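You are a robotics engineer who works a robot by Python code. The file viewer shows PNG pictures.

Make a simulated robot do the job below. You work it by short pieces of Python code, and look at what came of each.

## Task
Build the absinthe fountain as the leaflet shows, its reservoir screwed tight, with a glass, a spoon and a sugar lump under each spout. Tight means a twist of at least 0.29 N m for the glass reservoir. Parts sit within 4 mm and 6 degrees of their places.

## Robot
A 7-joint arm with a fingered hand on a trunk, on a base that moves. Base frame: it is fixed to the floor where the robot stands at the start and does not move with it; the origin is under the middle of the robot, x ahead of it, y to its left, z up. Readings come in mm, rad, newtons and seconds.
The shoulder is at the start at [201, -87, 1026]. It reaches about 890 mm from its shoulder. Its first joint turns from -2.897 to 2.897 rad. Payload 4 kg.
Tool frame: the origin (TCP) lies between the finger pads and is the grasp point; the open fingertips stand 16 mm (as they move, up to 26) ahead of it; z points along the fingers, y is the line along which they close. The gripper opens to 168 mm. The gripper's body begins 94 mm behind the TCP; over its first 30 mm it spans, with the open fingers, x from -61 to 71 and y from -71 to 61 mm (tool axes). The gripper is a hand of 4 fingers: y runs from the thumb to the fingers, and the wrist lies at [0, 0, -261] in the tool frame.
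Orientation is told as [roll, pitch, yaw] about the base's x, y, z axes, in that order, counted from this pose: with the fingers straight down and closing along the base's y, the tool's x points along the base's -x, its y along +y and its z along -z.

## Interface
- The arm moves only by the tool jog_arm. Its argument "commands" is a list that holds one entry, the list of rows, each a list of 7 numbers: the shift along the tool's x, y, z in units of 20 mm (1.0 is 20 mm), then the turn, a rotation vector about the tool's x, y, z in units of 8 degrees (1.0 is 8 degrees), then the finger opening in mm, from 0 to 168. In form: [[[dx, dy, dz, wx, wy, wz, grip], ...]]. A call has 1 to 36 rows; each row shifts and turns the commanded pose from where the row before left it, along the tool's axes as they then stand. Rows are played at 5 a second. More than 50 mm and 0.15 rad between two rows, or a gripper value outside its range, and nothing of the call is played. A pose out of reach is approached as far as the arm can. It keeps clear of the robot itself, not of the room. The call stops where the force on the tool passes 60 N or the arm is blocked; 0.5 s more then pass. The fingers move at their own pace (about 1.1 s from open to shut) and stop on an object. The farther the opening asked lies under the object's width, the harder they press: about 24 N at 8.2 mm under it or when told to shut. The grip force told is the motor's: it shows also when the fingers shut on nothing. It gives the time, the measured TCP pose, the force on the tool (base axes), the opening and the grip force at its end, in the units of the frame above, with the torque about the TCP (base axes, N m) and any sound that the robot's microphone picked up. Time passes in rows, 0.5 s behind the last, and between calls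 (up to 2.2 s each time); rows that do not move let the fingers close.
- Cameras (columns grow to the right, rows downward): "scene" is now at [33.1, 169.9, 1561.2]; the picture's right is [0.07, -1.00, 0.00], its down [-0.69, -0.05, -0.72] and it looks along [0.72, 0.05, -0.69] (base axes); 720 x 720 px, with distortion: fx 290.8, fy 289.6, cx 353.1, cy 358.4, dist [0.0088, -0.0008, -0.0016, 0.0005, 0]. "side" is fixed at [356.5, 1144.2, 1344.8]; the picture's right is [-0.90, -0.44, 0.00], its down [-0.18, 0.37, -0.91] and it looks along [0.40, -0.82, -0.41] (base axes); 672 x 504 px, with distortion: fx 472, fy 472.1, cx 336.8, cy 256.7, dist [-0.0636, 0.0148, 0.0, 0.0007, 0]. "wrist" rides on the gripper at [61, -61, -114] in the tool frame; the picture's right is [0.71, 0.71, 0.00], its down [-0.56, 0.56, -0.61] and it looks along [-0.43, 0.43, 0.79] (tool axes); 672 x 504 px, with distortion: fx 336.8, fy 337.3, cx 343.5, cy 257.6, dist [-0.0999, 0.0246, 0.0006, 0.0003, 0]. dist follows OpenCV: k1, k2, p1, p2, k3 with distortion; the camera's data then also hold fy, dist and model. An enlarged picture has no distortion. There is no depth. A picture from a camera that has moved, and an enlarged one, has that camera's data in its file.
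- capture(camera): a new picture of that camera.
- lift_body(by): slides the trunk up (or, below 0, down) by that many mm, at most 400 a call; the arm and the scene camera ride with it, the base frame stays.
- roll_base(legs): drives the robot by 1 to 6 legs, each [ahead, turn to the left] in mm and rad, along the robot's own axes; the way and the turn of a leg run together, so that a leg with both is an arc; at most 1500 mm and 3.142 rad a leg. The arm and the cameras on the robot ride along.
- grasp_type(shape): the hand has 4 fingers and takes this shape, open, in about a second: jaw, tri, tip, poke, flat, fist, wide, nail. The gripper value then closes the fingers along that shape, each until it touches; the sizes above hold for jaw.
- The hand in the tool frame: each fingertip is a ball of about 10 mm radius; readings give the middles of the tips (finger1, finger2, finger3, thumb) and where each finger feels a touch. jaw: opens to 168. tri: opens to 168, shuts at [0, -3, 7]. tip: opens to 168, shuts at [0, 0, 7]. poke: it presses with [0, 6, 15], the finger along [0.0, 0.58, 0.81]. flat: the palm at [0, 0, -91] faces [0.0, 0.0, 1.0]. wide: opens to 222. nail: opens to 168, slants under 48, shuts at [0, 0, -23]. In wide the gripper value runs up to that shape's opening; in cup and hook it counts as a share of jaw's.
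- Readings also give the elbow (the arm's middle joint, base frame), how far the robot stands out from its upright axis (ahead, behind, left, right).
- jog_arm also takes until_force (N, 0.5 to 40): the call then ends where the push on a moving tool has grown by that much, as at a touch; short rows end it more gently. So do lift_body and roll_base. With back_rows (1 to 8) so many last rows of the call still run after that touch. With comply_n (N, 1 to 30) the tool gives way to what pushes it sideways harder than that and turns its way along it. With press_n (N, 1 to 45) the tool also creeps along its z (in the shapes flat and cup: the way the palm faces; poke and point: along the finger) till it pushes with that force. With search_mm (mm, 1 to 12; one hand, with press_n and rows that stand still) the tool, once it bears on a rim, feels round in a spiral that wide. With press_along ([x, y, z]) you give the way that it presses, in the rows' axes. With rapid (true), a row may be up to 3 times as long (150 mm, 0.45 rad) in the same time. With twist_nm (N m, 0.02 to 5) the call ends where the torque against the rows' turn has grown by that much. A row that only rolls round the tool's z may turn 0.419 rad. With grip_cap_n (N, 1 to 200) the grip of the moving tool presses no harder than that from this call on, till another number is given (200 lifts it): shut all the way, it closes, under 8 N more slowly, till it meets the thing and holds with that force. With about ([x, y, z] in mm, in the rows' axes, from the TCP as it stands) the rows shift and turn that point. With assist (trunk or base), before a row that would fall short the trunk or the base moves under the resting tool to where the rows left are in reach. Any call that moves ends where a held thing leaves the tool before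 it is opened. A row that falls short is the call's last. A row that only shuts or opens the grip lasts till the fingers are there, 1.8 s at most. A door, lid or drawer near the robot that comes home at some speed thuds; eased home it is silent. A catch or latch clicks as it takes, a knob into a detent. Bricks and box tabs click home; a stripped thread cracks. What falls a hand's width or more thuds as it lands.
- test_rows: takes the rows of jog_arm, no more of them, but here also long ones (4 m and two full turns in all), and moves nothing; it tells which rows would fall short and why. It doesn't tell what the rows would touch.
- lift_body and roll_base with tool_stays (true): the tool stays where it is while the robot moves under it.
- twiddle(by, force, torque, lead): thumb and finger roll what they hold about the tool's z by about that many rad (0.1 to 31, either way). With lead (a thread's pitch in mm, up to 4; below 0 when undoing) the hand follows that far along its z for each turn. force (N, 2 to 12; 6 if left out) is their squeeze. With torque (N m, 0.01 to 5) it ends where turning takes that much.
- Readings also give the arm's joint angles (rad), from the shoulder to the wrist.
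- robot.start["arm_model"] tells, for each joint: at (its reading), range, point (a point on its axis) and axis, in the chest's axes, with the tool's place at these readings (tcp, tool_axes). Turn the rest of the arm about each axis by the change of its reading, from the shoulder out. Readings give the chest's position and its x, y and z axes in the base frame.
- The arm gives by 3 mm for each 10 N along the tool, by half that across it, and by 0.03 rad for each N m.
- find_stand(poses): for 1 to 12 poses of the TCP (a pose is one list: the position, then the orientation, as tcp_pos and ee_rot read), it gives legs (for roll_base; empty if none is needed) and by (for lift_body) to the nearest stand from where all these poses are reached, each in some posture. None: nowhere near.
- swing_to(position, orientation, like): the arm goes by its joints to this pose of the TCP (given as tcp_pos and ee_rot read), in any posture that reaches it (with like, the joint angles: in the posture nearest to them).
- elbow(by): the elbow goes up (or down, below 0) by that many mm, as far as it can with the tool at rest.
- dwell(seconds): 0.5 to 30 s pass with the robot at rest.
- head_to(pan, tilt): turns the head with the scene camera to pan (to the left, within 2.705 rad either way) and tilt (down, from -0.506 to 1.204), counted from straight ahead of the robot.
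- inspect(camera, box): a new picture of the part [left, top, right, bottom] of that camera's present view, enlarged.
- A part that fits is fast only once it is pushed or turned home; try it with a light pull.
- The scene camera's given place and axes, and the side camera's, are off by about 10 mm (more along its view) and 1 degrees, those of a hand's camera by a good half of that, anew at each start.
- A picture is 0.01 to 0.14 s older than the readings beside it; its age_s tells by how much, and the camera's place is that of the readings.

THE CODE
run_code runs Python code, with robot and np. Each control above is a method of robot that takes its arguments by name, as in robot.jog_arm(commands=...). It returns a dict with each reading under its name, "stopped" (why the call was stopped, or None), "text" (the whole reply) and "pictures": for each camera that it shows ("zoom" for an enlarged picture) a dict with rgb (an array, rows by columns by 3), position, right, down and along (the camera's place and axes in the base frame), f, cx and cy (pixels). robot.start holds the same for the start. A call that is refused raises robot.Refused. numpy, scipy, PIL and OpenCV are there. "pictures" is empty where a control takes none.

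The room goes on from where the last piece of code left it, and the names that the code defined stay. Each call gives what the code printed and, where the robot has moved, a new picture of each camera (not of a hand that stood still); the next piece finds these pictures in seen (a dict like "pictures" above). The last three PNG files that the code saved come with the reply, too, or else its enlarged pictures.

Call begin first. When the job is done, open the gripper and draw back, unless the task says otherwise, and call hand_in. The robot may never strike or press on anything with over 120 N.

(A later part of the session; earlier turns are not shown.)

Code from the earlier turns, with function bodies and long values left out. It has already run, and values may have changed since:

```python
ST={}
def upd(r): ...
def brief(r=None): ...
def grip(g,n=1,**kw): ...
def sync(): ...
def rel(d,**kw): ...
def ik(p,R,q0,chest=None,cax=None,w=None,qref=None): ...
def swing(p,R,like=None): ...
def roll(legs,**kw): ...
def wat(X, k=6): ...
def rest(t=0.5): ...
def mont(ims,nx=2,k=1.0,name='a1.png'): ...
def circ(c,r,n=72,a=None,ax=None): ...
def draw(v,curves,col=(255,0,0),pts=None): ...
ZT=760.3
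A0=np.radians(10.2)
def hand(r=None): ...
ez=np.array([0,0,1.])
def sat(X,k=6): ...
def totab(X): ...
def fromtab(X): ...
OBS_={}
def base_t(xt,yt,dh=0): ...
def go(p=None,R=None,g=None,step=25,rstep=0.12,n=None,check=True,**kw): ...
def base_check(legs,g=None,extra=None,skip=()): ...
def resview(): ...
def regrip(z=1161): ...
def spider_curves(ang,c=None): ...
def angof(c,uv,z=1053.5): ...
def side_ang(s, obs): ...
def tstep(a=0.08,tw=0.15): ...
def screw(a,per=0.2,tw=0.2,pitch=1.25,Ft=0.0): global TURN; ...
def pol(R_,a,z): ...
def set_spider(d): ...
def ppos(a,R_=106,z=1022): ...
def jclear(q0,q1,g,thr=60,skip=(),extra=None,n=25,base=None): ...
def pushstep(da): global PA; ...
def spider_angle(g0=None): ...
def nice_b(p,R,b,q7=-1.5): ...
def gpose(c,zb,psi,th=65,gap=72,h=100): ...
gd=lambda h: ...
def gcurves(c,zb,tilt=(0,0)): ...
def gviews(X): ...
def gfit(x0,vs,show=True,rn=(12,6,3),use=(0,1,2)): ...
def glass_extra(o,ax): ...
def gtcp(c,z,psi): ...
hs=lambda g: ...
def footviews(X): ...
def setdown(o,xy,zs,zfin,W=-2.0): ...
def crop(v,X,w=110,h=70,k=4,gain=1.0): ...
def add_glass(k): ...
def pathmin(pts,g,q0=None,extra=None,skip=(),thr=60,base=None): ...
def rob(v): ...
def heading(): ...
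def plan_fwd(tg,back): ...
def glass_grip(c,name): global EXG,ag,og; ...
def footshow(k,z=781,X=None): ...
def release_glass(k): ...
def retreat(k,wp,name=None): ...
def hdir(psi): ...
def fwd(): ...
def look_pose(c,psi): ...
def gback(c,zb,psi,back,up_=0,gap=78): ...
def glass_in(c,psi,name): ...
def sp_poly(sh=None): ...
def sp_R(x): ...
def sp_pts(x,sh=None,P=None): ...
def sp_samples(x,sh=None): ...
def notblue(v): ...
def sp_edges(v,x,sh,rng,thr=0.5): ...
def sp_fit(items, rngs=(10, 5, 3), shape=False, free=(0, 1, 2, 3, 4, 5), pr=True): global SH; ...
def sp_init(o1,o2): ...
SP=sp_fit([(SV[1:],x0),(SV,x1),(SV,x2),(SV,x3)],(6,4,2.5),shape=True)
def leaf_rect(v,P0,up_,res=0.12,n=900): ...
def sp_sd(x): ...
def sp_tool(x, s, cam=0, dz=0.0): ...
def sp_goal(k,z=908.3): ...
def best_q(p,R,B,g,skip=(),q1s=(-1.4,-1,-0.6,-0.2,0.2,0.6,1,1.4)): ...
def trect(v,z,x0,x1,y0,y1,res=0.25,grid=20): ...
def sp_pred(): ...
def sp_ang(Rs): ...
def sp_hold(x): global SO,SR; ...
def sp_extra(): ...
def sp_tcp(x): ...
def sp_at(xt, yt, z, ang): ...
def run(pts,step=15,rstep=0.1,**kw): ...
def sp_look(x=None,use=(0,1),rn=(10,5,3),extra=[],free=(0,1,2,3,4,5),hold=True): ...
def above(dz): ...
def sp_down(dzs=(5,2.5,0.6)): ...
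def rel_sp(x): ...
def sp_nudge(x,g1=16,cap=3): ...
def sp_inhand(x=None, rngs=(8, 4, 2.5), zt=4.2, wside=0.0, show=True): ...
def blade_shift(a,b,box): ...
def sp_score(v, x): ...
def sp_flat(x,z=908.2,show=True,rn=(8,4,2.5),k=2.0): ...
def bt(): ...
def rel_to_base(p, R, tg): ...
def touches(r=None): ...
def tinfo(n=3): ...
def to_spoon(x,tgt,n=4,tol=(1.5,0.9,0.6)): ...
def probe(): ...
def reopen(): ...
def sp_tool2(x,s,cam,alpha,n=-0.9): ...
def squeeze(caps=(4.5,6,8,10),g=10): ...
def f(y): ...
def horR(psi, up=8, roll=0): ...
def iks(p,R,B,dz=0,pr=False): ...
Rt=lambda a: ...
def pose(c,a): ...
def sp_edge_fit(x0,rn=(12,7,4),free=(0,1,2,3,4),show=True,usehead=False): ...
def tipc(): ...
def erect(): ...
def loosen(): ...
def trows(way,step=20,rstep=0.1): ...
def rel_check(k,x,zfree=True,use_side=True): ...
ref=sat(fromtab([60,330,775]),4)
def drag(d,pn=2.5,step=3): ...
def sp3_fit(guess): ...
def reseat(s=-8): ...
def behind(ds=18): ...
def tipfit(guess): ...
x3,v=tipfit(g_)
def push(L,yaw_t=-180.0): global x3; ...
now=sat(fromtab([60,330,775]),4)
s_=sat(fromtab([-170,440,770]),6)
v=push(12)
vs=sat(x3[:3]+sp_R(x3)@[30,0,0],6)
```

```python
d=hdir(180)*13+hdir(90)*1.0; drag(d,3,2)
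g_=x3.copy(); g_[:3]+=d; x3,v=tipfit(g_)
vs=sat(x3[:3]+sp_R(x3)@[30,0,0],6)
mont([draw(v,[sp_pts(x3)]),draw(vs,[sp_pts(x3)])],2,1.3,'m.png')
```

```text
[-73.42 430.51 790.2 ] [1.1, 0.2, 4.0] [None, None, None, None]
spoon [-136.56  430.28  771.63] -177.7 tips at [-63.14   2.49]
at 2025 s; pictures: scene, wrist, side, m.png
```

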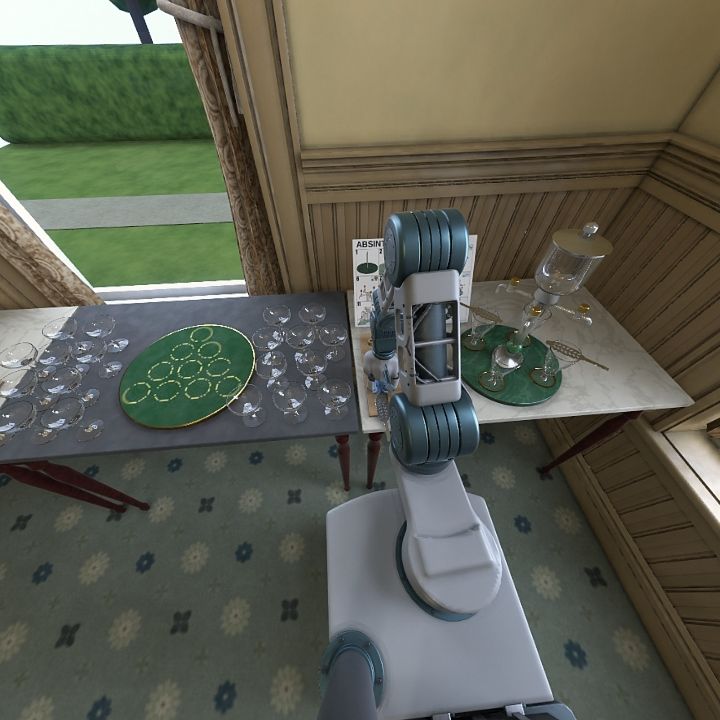

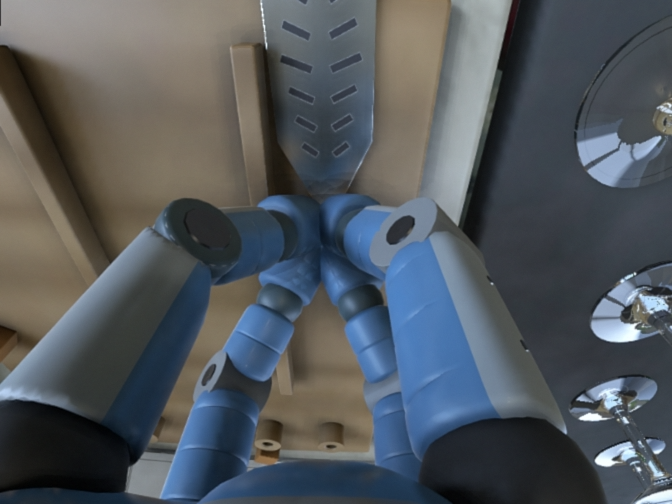

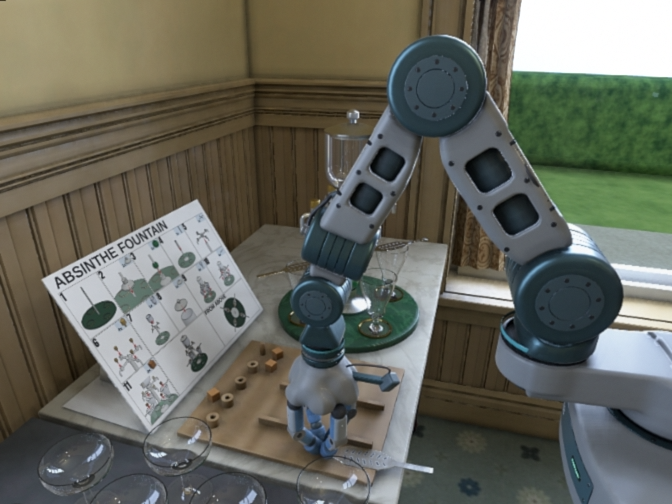

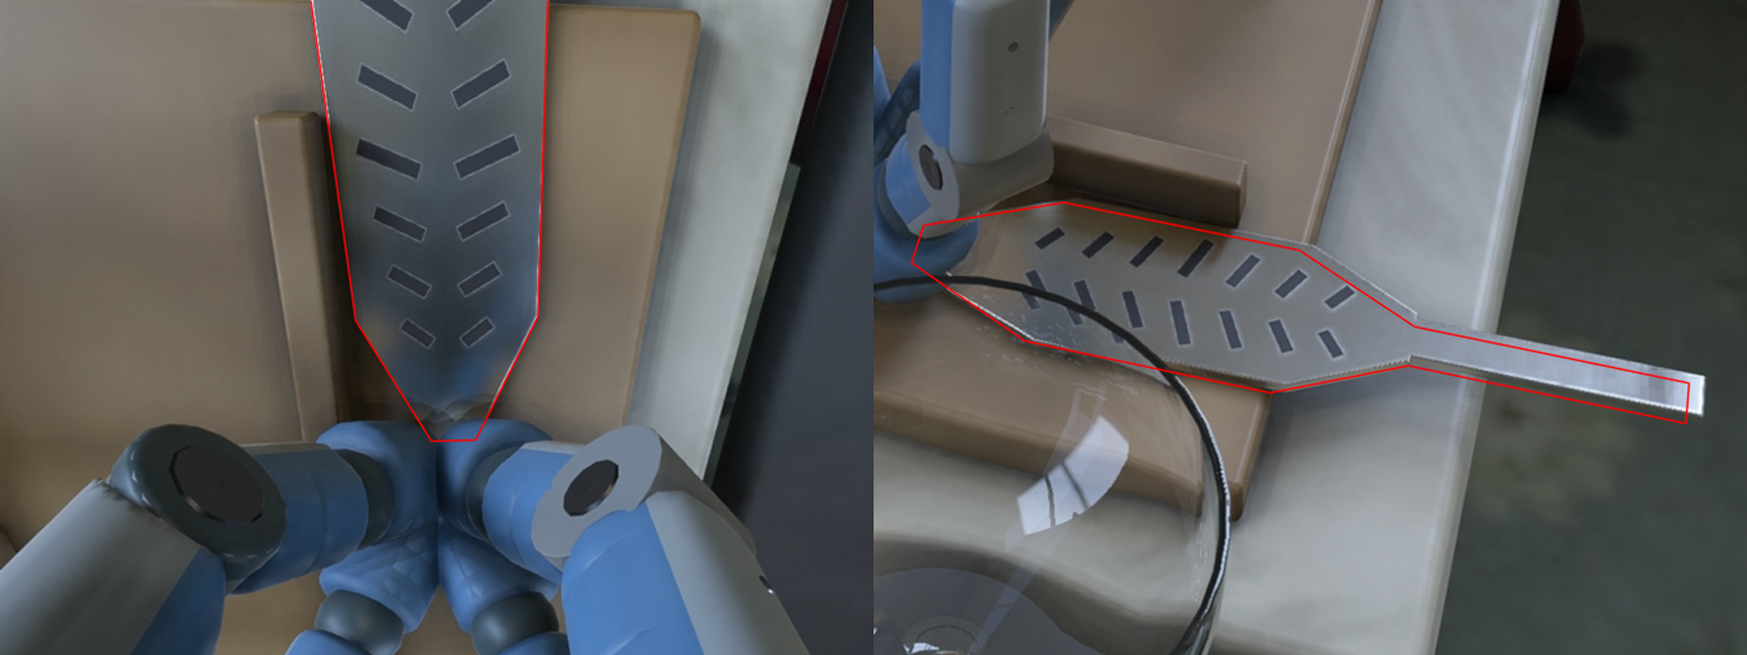

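```python
rel(hdir(0)*3+ez*2,step=2,check=False); rel(ez*25,step=6,check=False); rel(ez*45,step=15,check=False)
rel(hdir(180)*60,step=15); grip(70,3); rest(0.6)
brief()
x3,v=sp3_fit(x3)
print(list(OBS_))
mont([draw(v,[sp_pts(x3),np.array([fromtab([-197,y,ZT]) for y in (380,480)]),np.array([fromtab([-163,y,770]) for y in (380,468)])])],1,1.6,'m.png')
```

```text
t 2031.7 tcp [558.7 646.3 860.4] rot [0.0, 0.001, -0.588] F [-0.9  0.2 -0.4] M [0.01, 0.02, -0.01] w 69.8 gf 0.1 q [-0.07, -0.02, 0.1, 2.55, 0.0, 0.49, -0.72] 
spoon [-137.05  429.63  771.61] -177.7 tips at [-8.43  2.93]
['table', 'plate', 'wallB', 'wallR', 'rod', 'leaflet', 'tray', 'coupes', 'spider', 'lump0', 'lump1', 'lump2', 'lump3', 'peg', 'kk0', 'kk1', 'kk3', 'kk2', 'res', 'G1', 'G2', 'G3', 'G0', 'sp3', 'railR', 'railL', 'hold0', 'hold1', 'hold2', 'hold3', 'S2', 'S1', 'S0']
at 2032 s; pictures: scene, wrist, side, m.png
```

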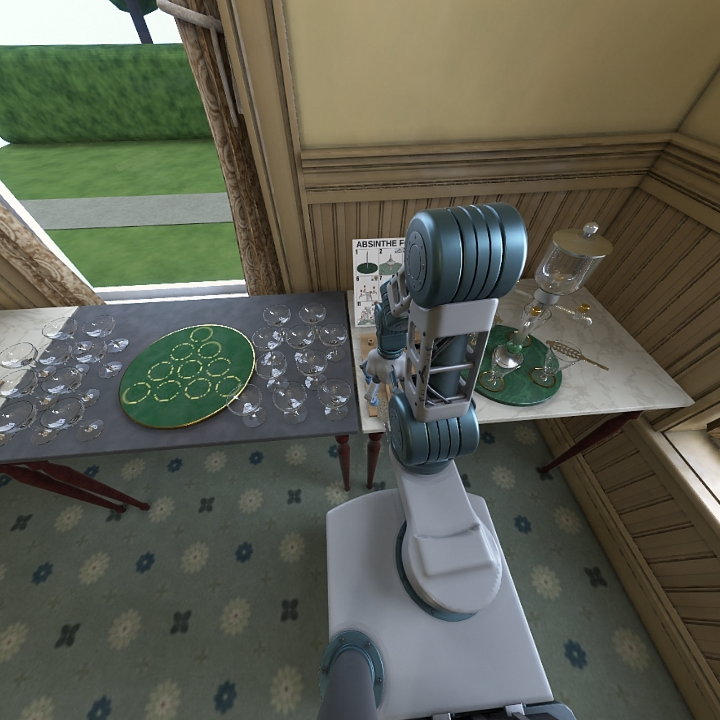

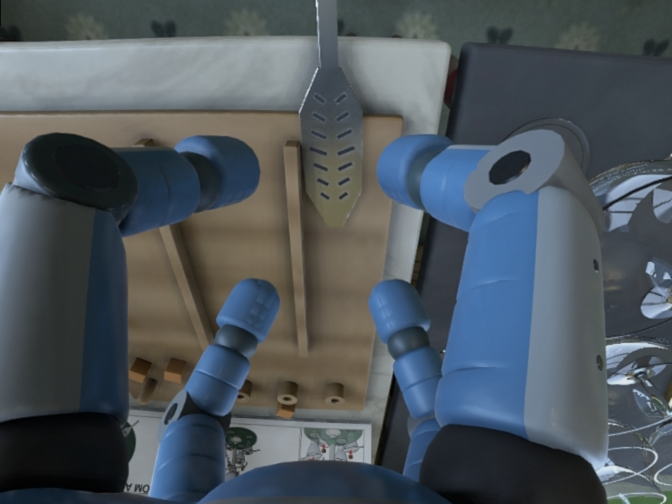

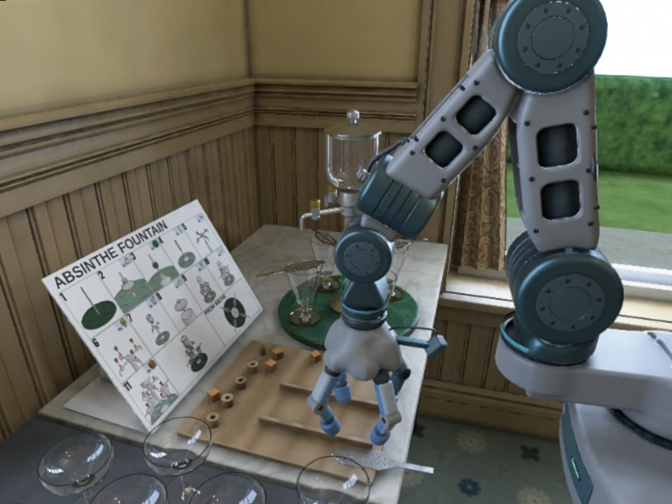

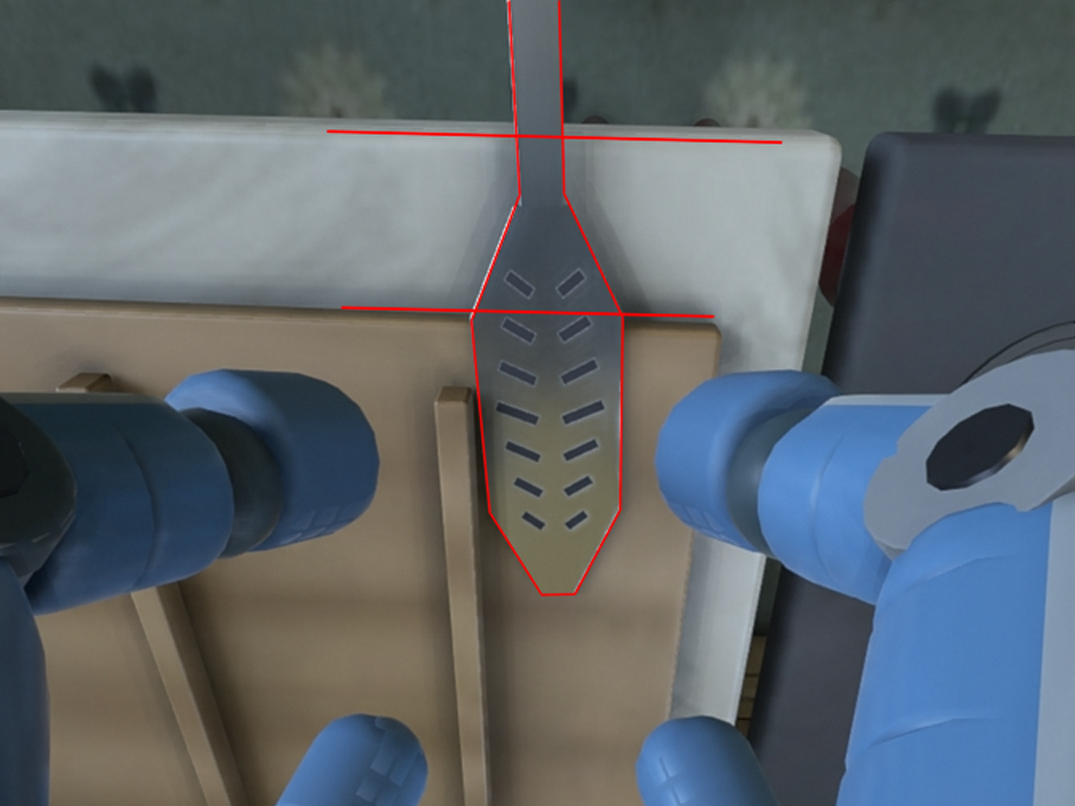

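```python
SP[3]=x3.copy()
print({k:v for k,v in ST.items() if 'chest' in k})
psi3=np.degrees(x3[3]-A0)+180
Rp=horR(psi3,3); Xp=x3[:3]+sp_R(x3)@[75.5,0,-1]; pp=Xp-Rp[:,2]*7
print(psi3,totab(Xp),totab(pp))
Rq=horR(-45,8); pq=pol(115+75.5,135,907)-Rq[:,2]*7
for xt in (-900,-950,-1000,-1050,-1100):
    for dz in (-100,-200,-300):
        print(xt,dz,iks(pp,Rp,base_t(xt,400),dz))
for xt in (-700,-750,-800,-850,-900):
    for dz in (-100,-200,-300):
        print('place',xt,dz,iks(pq,Rq,base_t(xt,400),dz))
```

```text
{'chest position': [119.1, 536.2, 1100.0], 'chest axes': [[0.9844, 0.1759, 0.0], [-0.1759, 0.9844, -0.0001], [0.0, 0.0001, 1.0]]}
2.2621472488088443 [-212.49  426.64  770.33] [-219.48  426.36  769.97]
-900 -100 (np.float64(0.0), np.float64(-0.17), array([ 1.36, -2.05,  1.55,  1.3 ,  1.29, -0.88, -2.75]))
-900 -200 (np.float64(0.0), np.float64(-0.2), array([ 1.35, -2.04,  1.18,  1.65,  1.26, -0.87, -2.79]))
-900 -300 (np.float64(0.0), np.float64(-0.31), array([-1.3 ,  1.92,  0.77,  1.95, -1.16, -0.83,  1.36]))
-950 -100 (np.float64(0.0), np.float64(-0.38), array([-1.34,  1.88,  1.56,  1.17, -1.09, -0.91,  1.41]))
-950 -200 (np.float64(0.0), np.float64(-0.39), array([-1.32,  1.86,  1.18,  1.54, -1.07, -0.9 ,  1.42]))
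-950 -300 (np.float64(0.0), np.float64(-0.52), array([-1.24,  1.78,  0.81,  1.78, -0.94, -0.84,  1.59]))
-1000 -100 (np.float64(0.0), np.float64(-0.46), array([-1.28,  1.74,  1.6 ,  0.97, -0.84, -0.87,  1.68]))
-1000 -200 (np.float64(0.0), np.float64(-0.62), array([-1.25,  1.72,  1.22,  1.36, -0.85, -0.87,  1.67]))
-1000 -300 (np.float64(0.0), np.float64(-0.71), array([-1.19,  1.65,  0.87,  1.59, -0.75, -0.8 ,  1.8 ]))
-1050 -100 (np.float64(0.0), np.float64(-0.56), array([ 0.07, -0.06,  1.34,  1.64, -0.48, -1.45,  1.88]))
-1050 -200 (np.float64(0.0), np.float64(-0.76), array([-1.2 ,  1.59,  1.3 ,  1.12, -0.64, -0.8 ,  1.89]))
-1050 -300 (np.float64(0.0), np.float64(-0.81), array([-1.16,  1.55,  0.98,  1.34, -0.58, -0.72,  1.97]))
-1100 -100 (np.float64(0.0), np.float64(-0.61), array([-0.27,  0.45,  1.45,  1.32, -0.6 , -1.18,  1.8 ]))
-1100 -200 (np.float64(0.0), np.float64(-0.87), array([-0.27,  0.43,  1.08,  1.62, -0.48, -1.14,  1.92]))
-1100 -300 (np.float64(0.0), np.float64(-0.87), array([-1.15,  1.49,  1.16,  0.97, -0.44, -0.57,  2.13]))
place -700 -100 (np.float64(0.0), np.float64(-0.49), array([-1.  ,  1.79,  0.87,  2.08, -0.13, -1.51,  2.22]))
place -700 -200 (np.float64(0.0), np.float64(-0.38), array([-1.08,  1.76,  0.54,  2.13,  0.3 , -1.23,  2.62]))
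place -700 -300 (np.float64(0.0), np.float64(-0.46), array([-1.07,  1.8 ,  0.24,  2.11,  0.08, -0.92,  2.42]))
place -750 -100 (np.float64(0.0), np.float64(-0.47), array([-0.76,  1.57,  0.92,  2.06, -0.65, -1.54,  1.71]))
place -750 -200 (np.float64(0.0), np.float64(-0.23), array([-1.13,  1.69,  0.67,  1.89,  0.5 , -1.09,  2.77]))
place -750 -300 (np.float64(0.0), np.float64(-0.46), array([-1.08,  1.69,  0.38,  1.92,  0.27, -0.85,  2.54]))
place -800 -100 (np.float64(0.0), np.float64(-0.14), array([-0.76,  1.12,  1.12,  1.76,  1.32, -1.14, -2.69]))
place -800 -200 (np.float64(0.0), np.float64(-0.25), array([-1.14,  1.63,  0.79,  1.66,  0.52, -0.96,  2.76]))
place -800 -300 (np.float64(0.0), np.float64(-0.43), array([-1.11,  1.62,  0.53,  1.68,  0.37, -0.75,  2.57]))
place -850 -100 (np.float64(0.0), np.float64(-0.19), array([-1.18,  1.61,  1.23,  1.2 ,  0.61, -0.92,  2.81]))
place -850 -200 (np.float64(0.0), np.float64(-0.3), array([-1.15,  1.59,  0.92,  1.39,  0.51, -0.82,  2.7 ]))
place -850 -300 (np.float64(0.0), np.float64(-0.44), array([-1.12,  1.58,  0.69,  1.41,  0.41, -0.63,  2.56]))
place -900 -100 (np.float64(0.0), np.float64(-0.34), array([-1.17,  1.57,  1.41,  0.8 ,  0.52, -0.72,  2.66]))
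place -900 -200 (np.float64(0.0), np.float64(-0.39), array([-1.15,  1.55,  1.1 ,  1.04,  0.49, -0.65,  2.61]))
place -900 -300 (np.float64(0.0), np.float64(-0.5), array([-1.13,  1.54,  0.89,  1.04,  0.42, -0.48,  2.5 ]))
at 2032 s; pictures: none, as the robot has not moved
```

```python
rel(ez*120,step=25)
lg=[[-440,0]]
if base_check(lg): roll(lg)
print(totab([*ST['robot x, y, heading'][:2],0]),heading() if callable(heading) else '')
B=np.array(ST['robot x, y, heading'])
ppre=pp-hdir(psi3)*110+ez*250
q,e=ik(ppre,Rp,[-1.2,1.7,0.9,1.8,-0.9,-0.9,1.6],w=[2,1,0,0,1,0,0]); print(q,e)
jclear(ST['joint angles'],q,40,thr=150)
```

```text
base ymin 132 xmin -1281 leg 131 [(78.3, 'coupes', 't1')] end [-1020.41   399.85] 0.002
base [-319.1, 454.5, 0.187]
[-1026.77   395.07     0.  ] 0.187
[-1.24  1.86  0.98  1.82 -1.22 -0.87  1.27] 0.0003110379415998778
jclear [(137.5, 'coupes', 't1', np.float64(0.75))]
at 2036 s; pictures: scene, wrist, side
```

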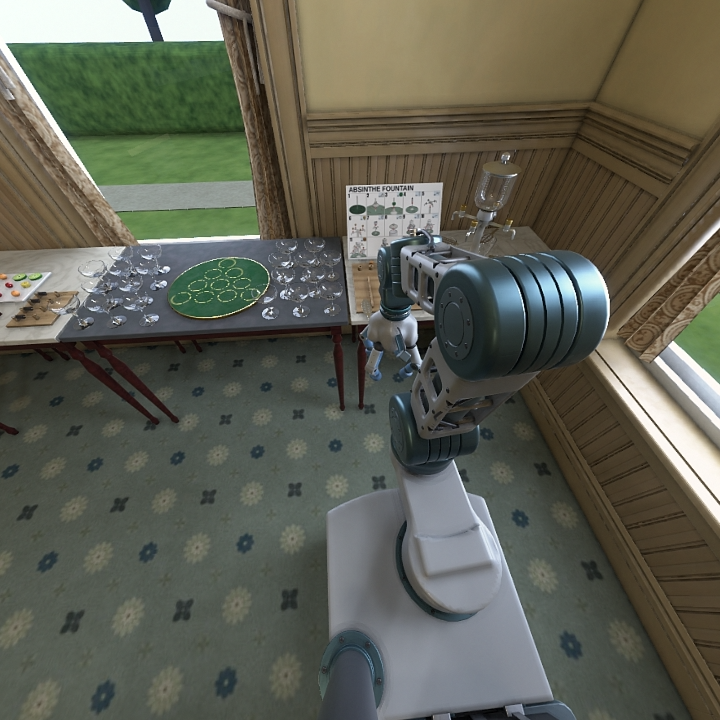

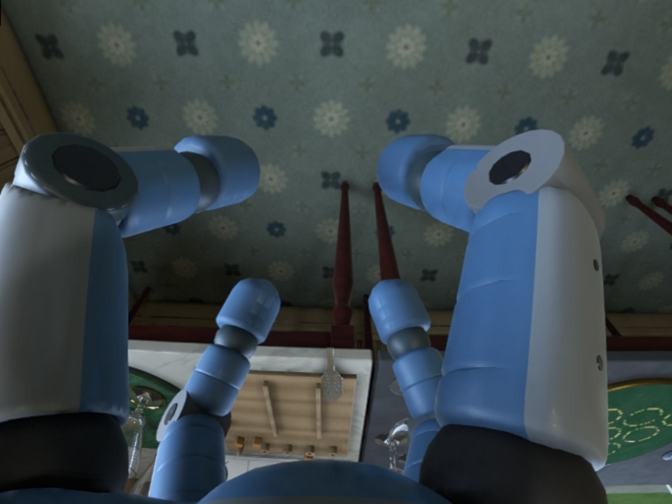

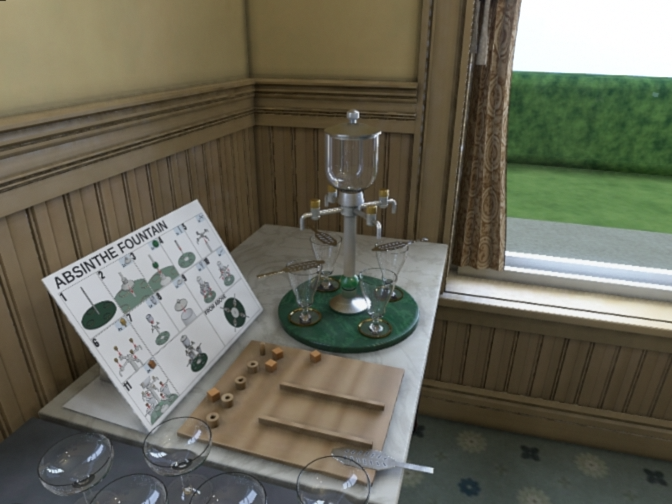

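```python
grip(40,3)
swing(ppre,Rp,like=q); brief()
print(ST['chest position'])
r=upd(robot.lift_body(by=-240)); print(r['stopped']); sync(); brief(); print(ST['chest position'],totab(ST['p']))
```

```text
t 2041.2 tcp [ 363.4  604.6 1020.9] rot [-1.642, 0.782, 1.736] F [-0.1 -0.1  0.1] M [-0.05, -0.01, 0.03] w 39.0 gf 0.0 q [-0.98, 1.63, 0.9, 2.05, -1.41, -0.88, 1.03] 
[-323.1, 455.7, 1083.2]
None
t 2044.8 tcp [363.2 604.7 781.5] rot [-1.645, 0.783, 1.734] F [-0.4  0.8 -0.7] M [0.02, 0.0, 0.02] w 39.0 gf 0.0 q [-0.98, 1.62, 0.9, 2.05, -1.41, -0.88, 1.03] 
[-322.5, 455.2, 843.2] [-328.65  422.07  781.5 ]
at 2045 s; pictures: scene, wrist, side
```

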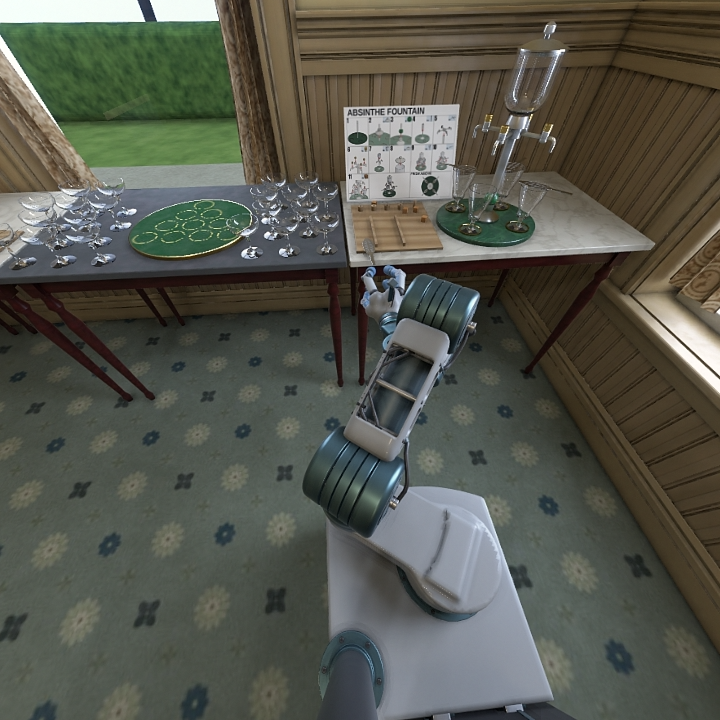

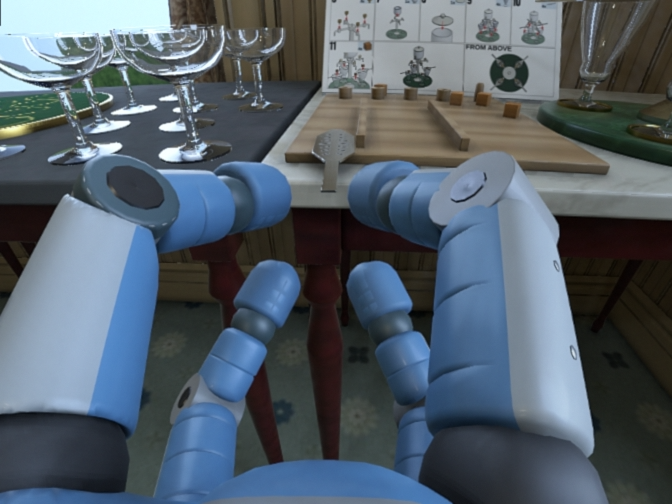

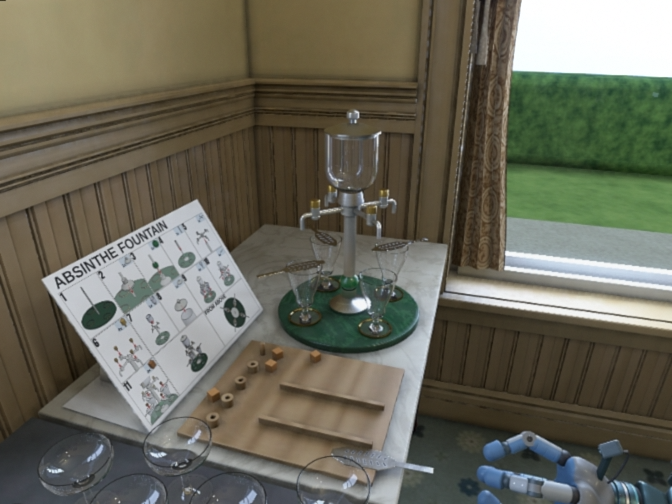

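```python
go(pp-hdir(psi3)*52,Rp,step=12); rest(0.6); brief()
vw=wat(x3[:3]+sp_R(x3)@[45,0,0],2.5); vs=sat(x3[:3]+sp_R(x3)@[70,0,0],6)
xf=sp_fit([([vw],x3)],(8,4,2.5),free=(0,1,3),pr=False)[0]; print(totab(xf[:3]),np.degrees(xf[3]-A0))
xg=sp_fit([([vw],x3)],(8,4,2.5),free=(0,1,2,3),pr=False)[0]; print(totab(xg[:3]),np.degrees(xg[3]-A0))
hand()
T=[circ(t,10) for t in tipc()] if False else []
mont([draw(vw,[sp_pts(x3)]),draw(vs,[sp_pts(x3),np.array([ST['p'],ST['p']+ST['R'][:,2]*60])])],2,1.3,'m.png')
```

```text
t 2046.9 tcp [419.6 617.  767.5] rot [-1.643, 0.784, 1.737] F [ 0.4 -0.2 -0.6] M [-0.02, 0.02, 0.0] w 39.0 gf 0.0 q [-0.86, 1.39, 0.9, 1.9, -1.14, -0.96, 1.33] 
[-140.1   429.64  771.61] -177.8891703756639
[-137.82  430.02  770.66] -177.82491163263683
w 39.0 gf 0.0 tips [[29.5, -0.6, 7.2], [-0.3, 30.8, 7.5], [-28.8, 0.0, 7.3], [0.1, -28.7, 6.6]] touch []
at 2047 s; pictures: scene, wrist, side, m.png
```

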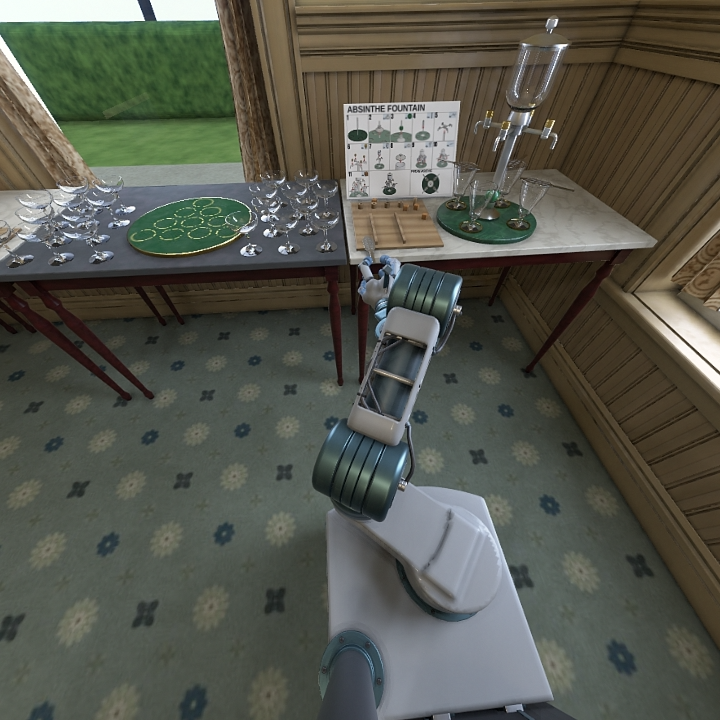

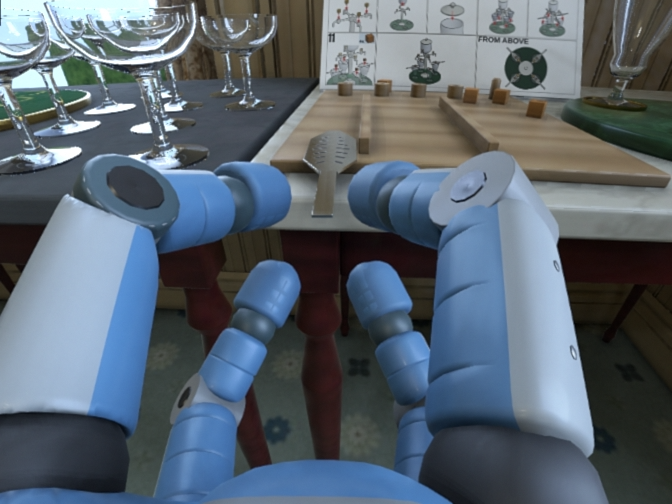

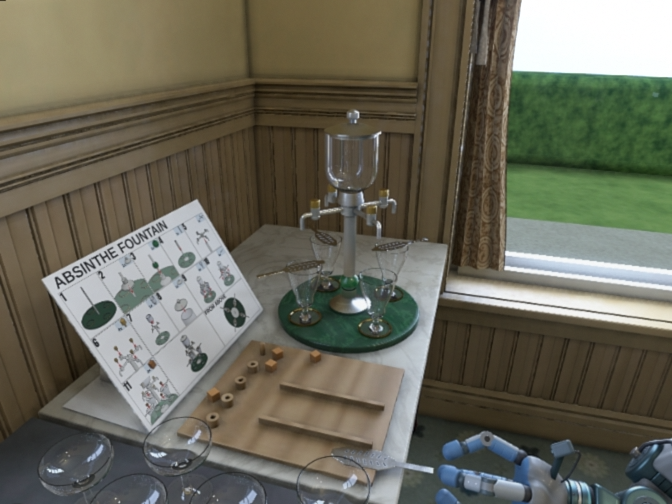

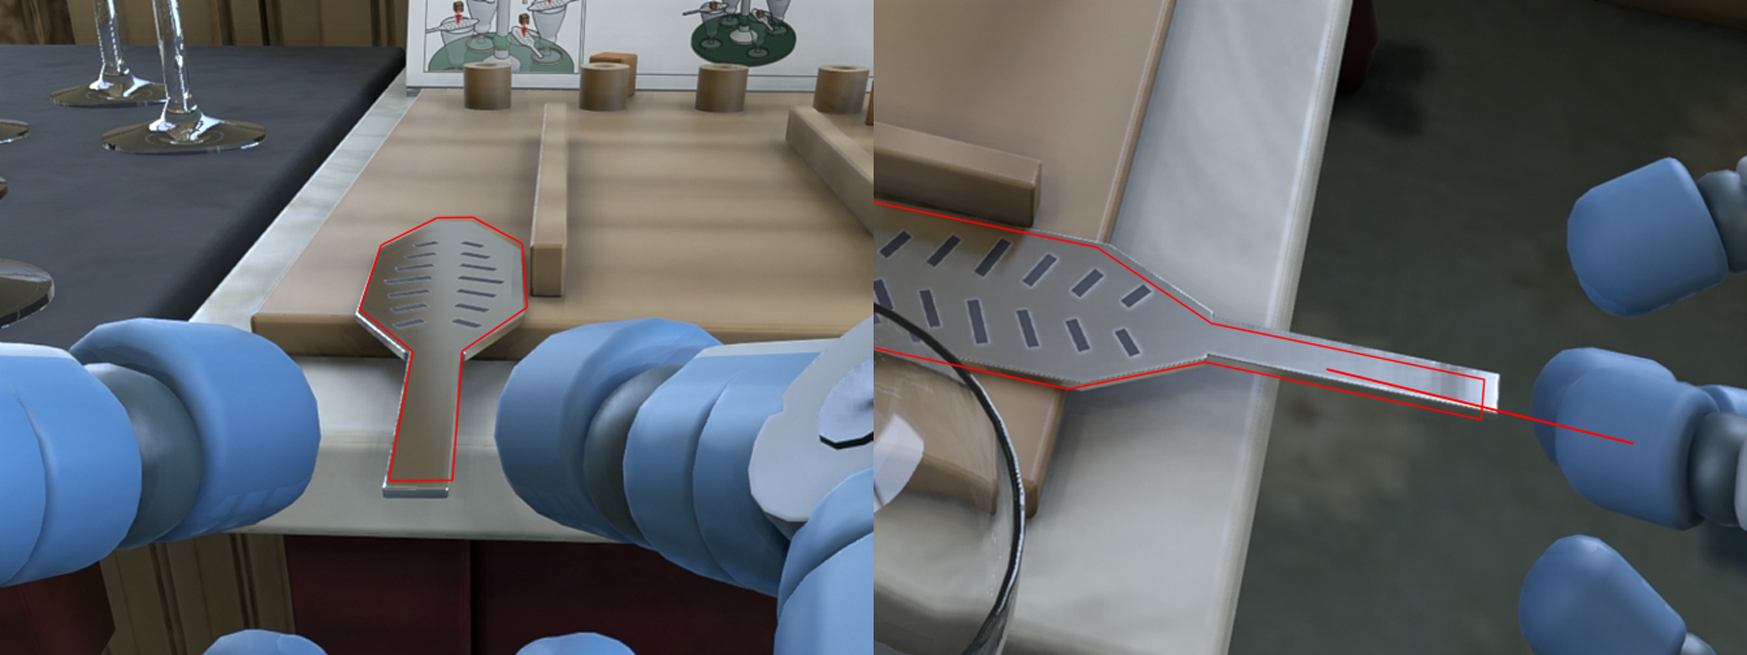

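```python
grip(24,3)
x3=xg.copy(); x3[2]=771.3
Xp=x3[:3]+sp_R(x3)@[76,0,-1]; pp=Xp-Rp[:,2]*7
go(pp-hdir(psi3)*12,Rp,step=6); 
r=go(pp,Rp,step=2,until_force=4); rest(0.6); brief(); hand()
print('tips on spoon',rel_sp(x3))
vw=wat(x3[:3]+sp_R(x3)@[55,0,0],2.5); vs=sat(x3[:3]+sp_R(x3)@[70,0,0],6)
mont([draw(vw,[sp_pts(x3)]),draw(vs,[sp_pts(x3)])],2,1.3,'m.png')
```

```text
t 2052.1 tcp [468.4 627.9 768.8] rot [-1.646, 0.784, 1.736] F [-0.5 -0.2  0.2] M [0.01, 0.01, 0.0] w 23.0 gf 0.0 q [-0.72, 1.12, 0.88, 1.8, -0.88, -0.99, 1.59] 
w 23.0 gf 0.0 tips [[21.7, 0.9, 7.3], [-0.1, 22.3, 7.4], [-21.9, -0.5, 6.8], [-0.5, -21.5, 6.7]] touch []
tips on spoon [77.29  0.54 -1.9 ]
at 2052 s; pictures: scene, wrist, side, m.png
```

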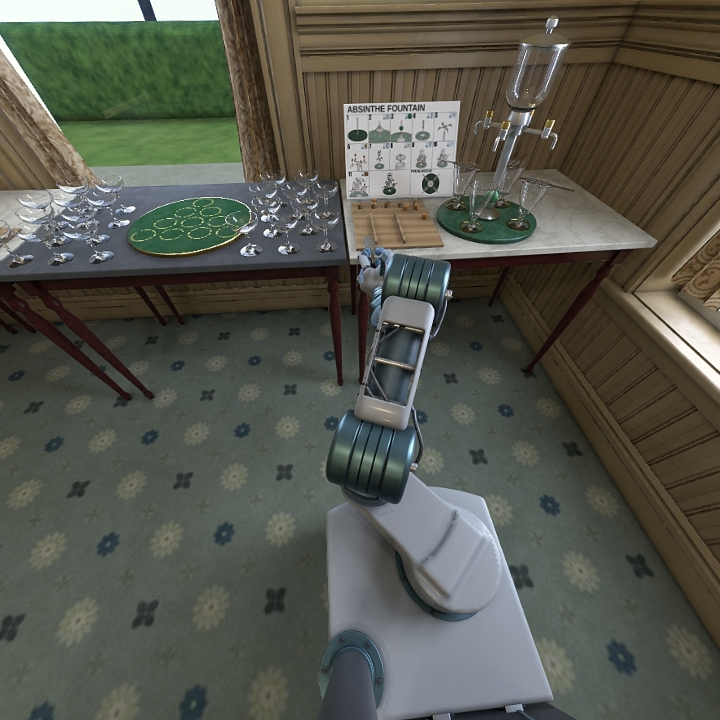

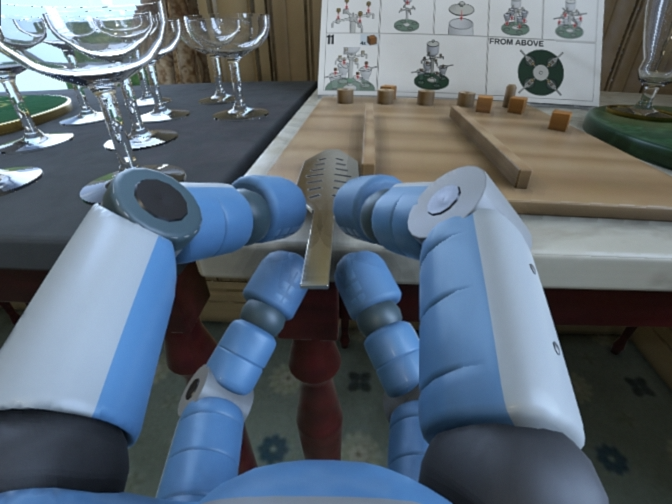

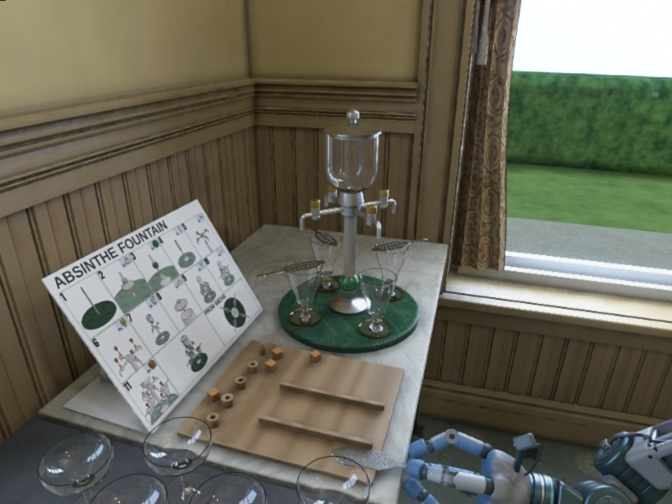

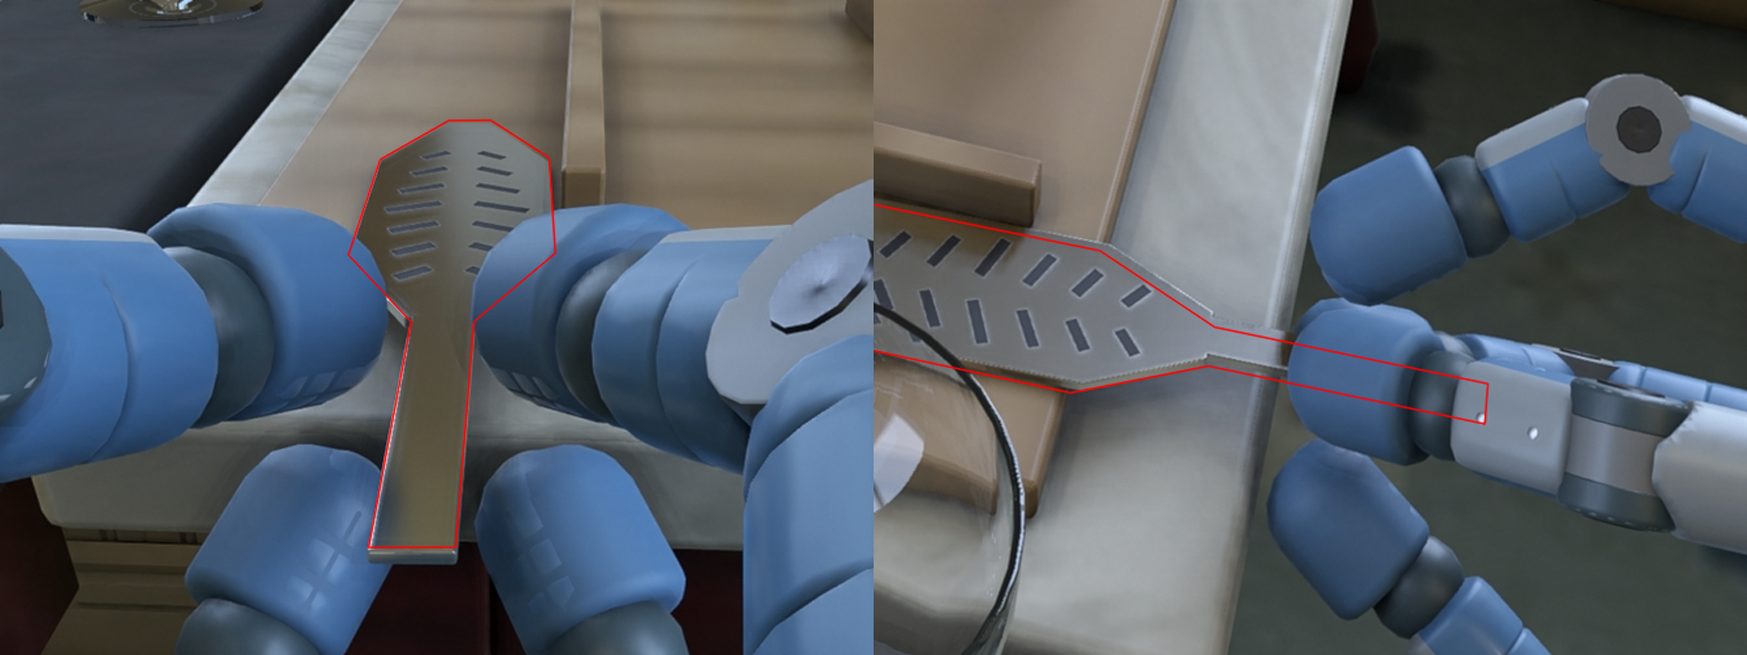

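```python
rel(ez*1.0+hdir(90)*0.6,step=1,check=False); rest(0.4)
grip(16,2); grip(0,5,grip_cap_n=4); hand(); brief()
grip(0,3,grip_cap_n=10); hand()
grip(0,3,grip_cap_n=20); hand(); brief()
vw=wat(x3[:3]+sp_R(x3)@[55,0,0],2.5); vs=sat(x3[:3]+sp_R(x3)@[40,0,0],6)
mont([draw(vw,[sp_pts(x3)]),draw(vs,[sp_pts(x3)])],2,1.3,'m.png')
```

```text
Traceback (most recent call last):
  File "code292", line 1, in <module>
    rel(ez*1.0+hdir(90)*0.6,step=1,check=False); rest(0.4)
                                                 ~~~~^^^^^
  File "code18", line 22, in rest
    def rest(t=0.5): return upd(robot.dwell(seconds=t))
                                ~~~~~~~~~~~^^^^^^^^^^^
Refused: 0.4 is not a number from 0.5 to 30
at 2053 s; pictures: scene, wrist, side
```

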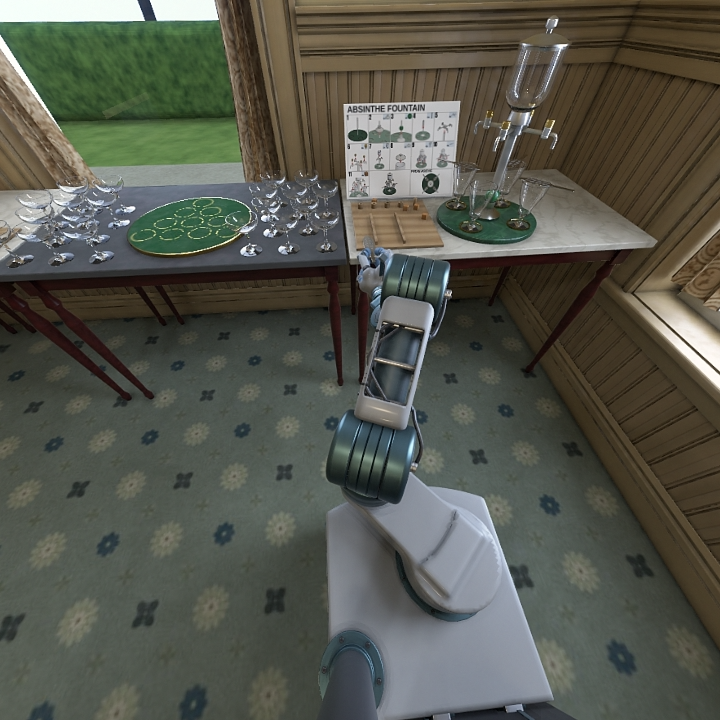

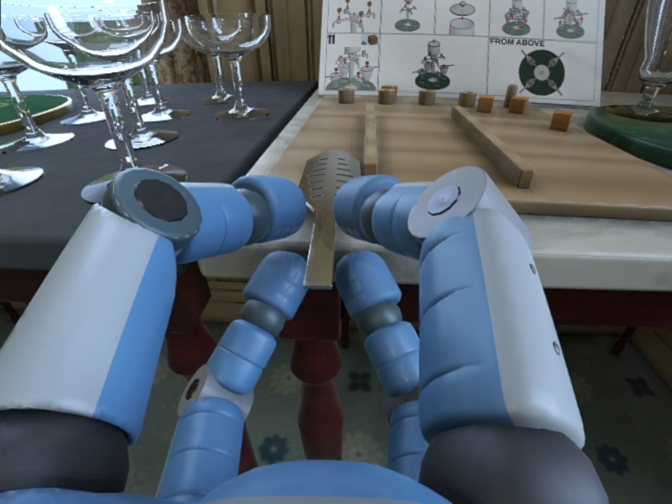

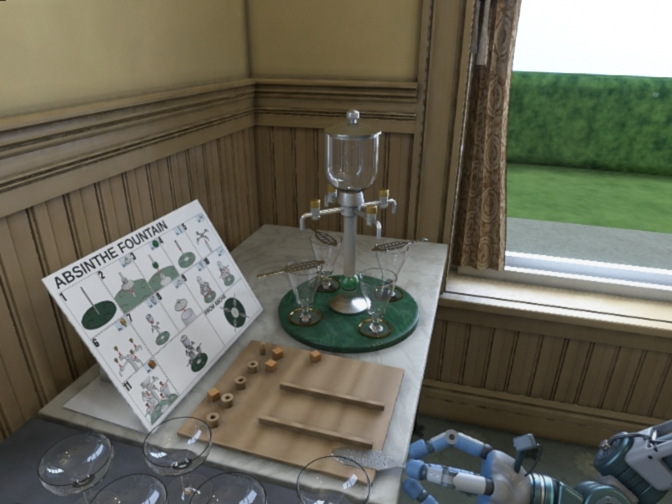

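```python
rest(0.5); print(rel_sp(x3))
grip(16,2); grip(0,5,grip_cap_n=4); hand(); brief()
grip(0,3,grip_cap_n=10); hand()
grip(0,3,grip_cap_n=20); hand(); brief()
vw=wat(x3[:3]+sp_R(x3)@[55,0,0],2.5); vs=sat(x3[:3]+sp_R(x3)@[40,0,0],6)
mont([draw(vw,[sp_pts(x3)]),draw(vs,[sp_pts(x3)])],2,1.3,'m.png')
```

```text
[77.48  0.52 -1.31]
w 1.7 gf 3.9 tips [[12.3, -0.6, 6.3], [-0.2, 12.3, 7.1], [-11.1, -0.1, 6.6], [0.4, -11.4, 6.8]] touch ['touch: [[4.4, 0.2, 6.8], [1.3, 5.0, 6.8], [-3.9, 1.2, 7.4], [0.6, -3.8, 6.7]]']
t 2055.5 tcp [468.2 627.8 769.4] rot [-1.644, 0.784, 1.736] F [ 0.7 -0.3  0.2] M [-0.02, 0.0, 0.0] w 1.7 gf 3.9 q [-0.72, 1.12, 0.88, 1.8, -0.87, -0.99, 1.59] 
w 2.1 gf 7.3 tips [[10.5, 0.5, 7.1], [-0.2, 12.3, 7.1], [-11.1, -0.1, 6.6], [-0.3, -10.1, 7.7]] touch ['touch: [[5.3, -0.1, 7.3], [2.3, 5.2, 7.3], [-4.4, 0.7, 6.8], [1.3, -3.8, 6.8]]']
w 1.7 gf 14.2 tips [[10.5, 0.5, 7.1], [0.0, 10.2, 6.5], [-10.3, 0.6, 6.0], [-0.2, -10.0, 6.0]] touch ['touch: [[4.7, 0.7, 7.3], [0.7, 5.1, 7.5], [-4.1, 0.8, 7.1], [1.2, -3.8, 6.4]]']
t 2057.3 tcp [468.2 627.9 769.4] rot [-1.644, 0.784, 1.736] F [-0.2  0.1  0.5] M [0.0, -0.05, -0.01] w 1.7 gf 14.2 q [-0.72, 1.12, 0.88, 1.8, -0.87, -0.99, 1.6]
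at 2057 s; pictures: scene, wrist, side, m.png
```

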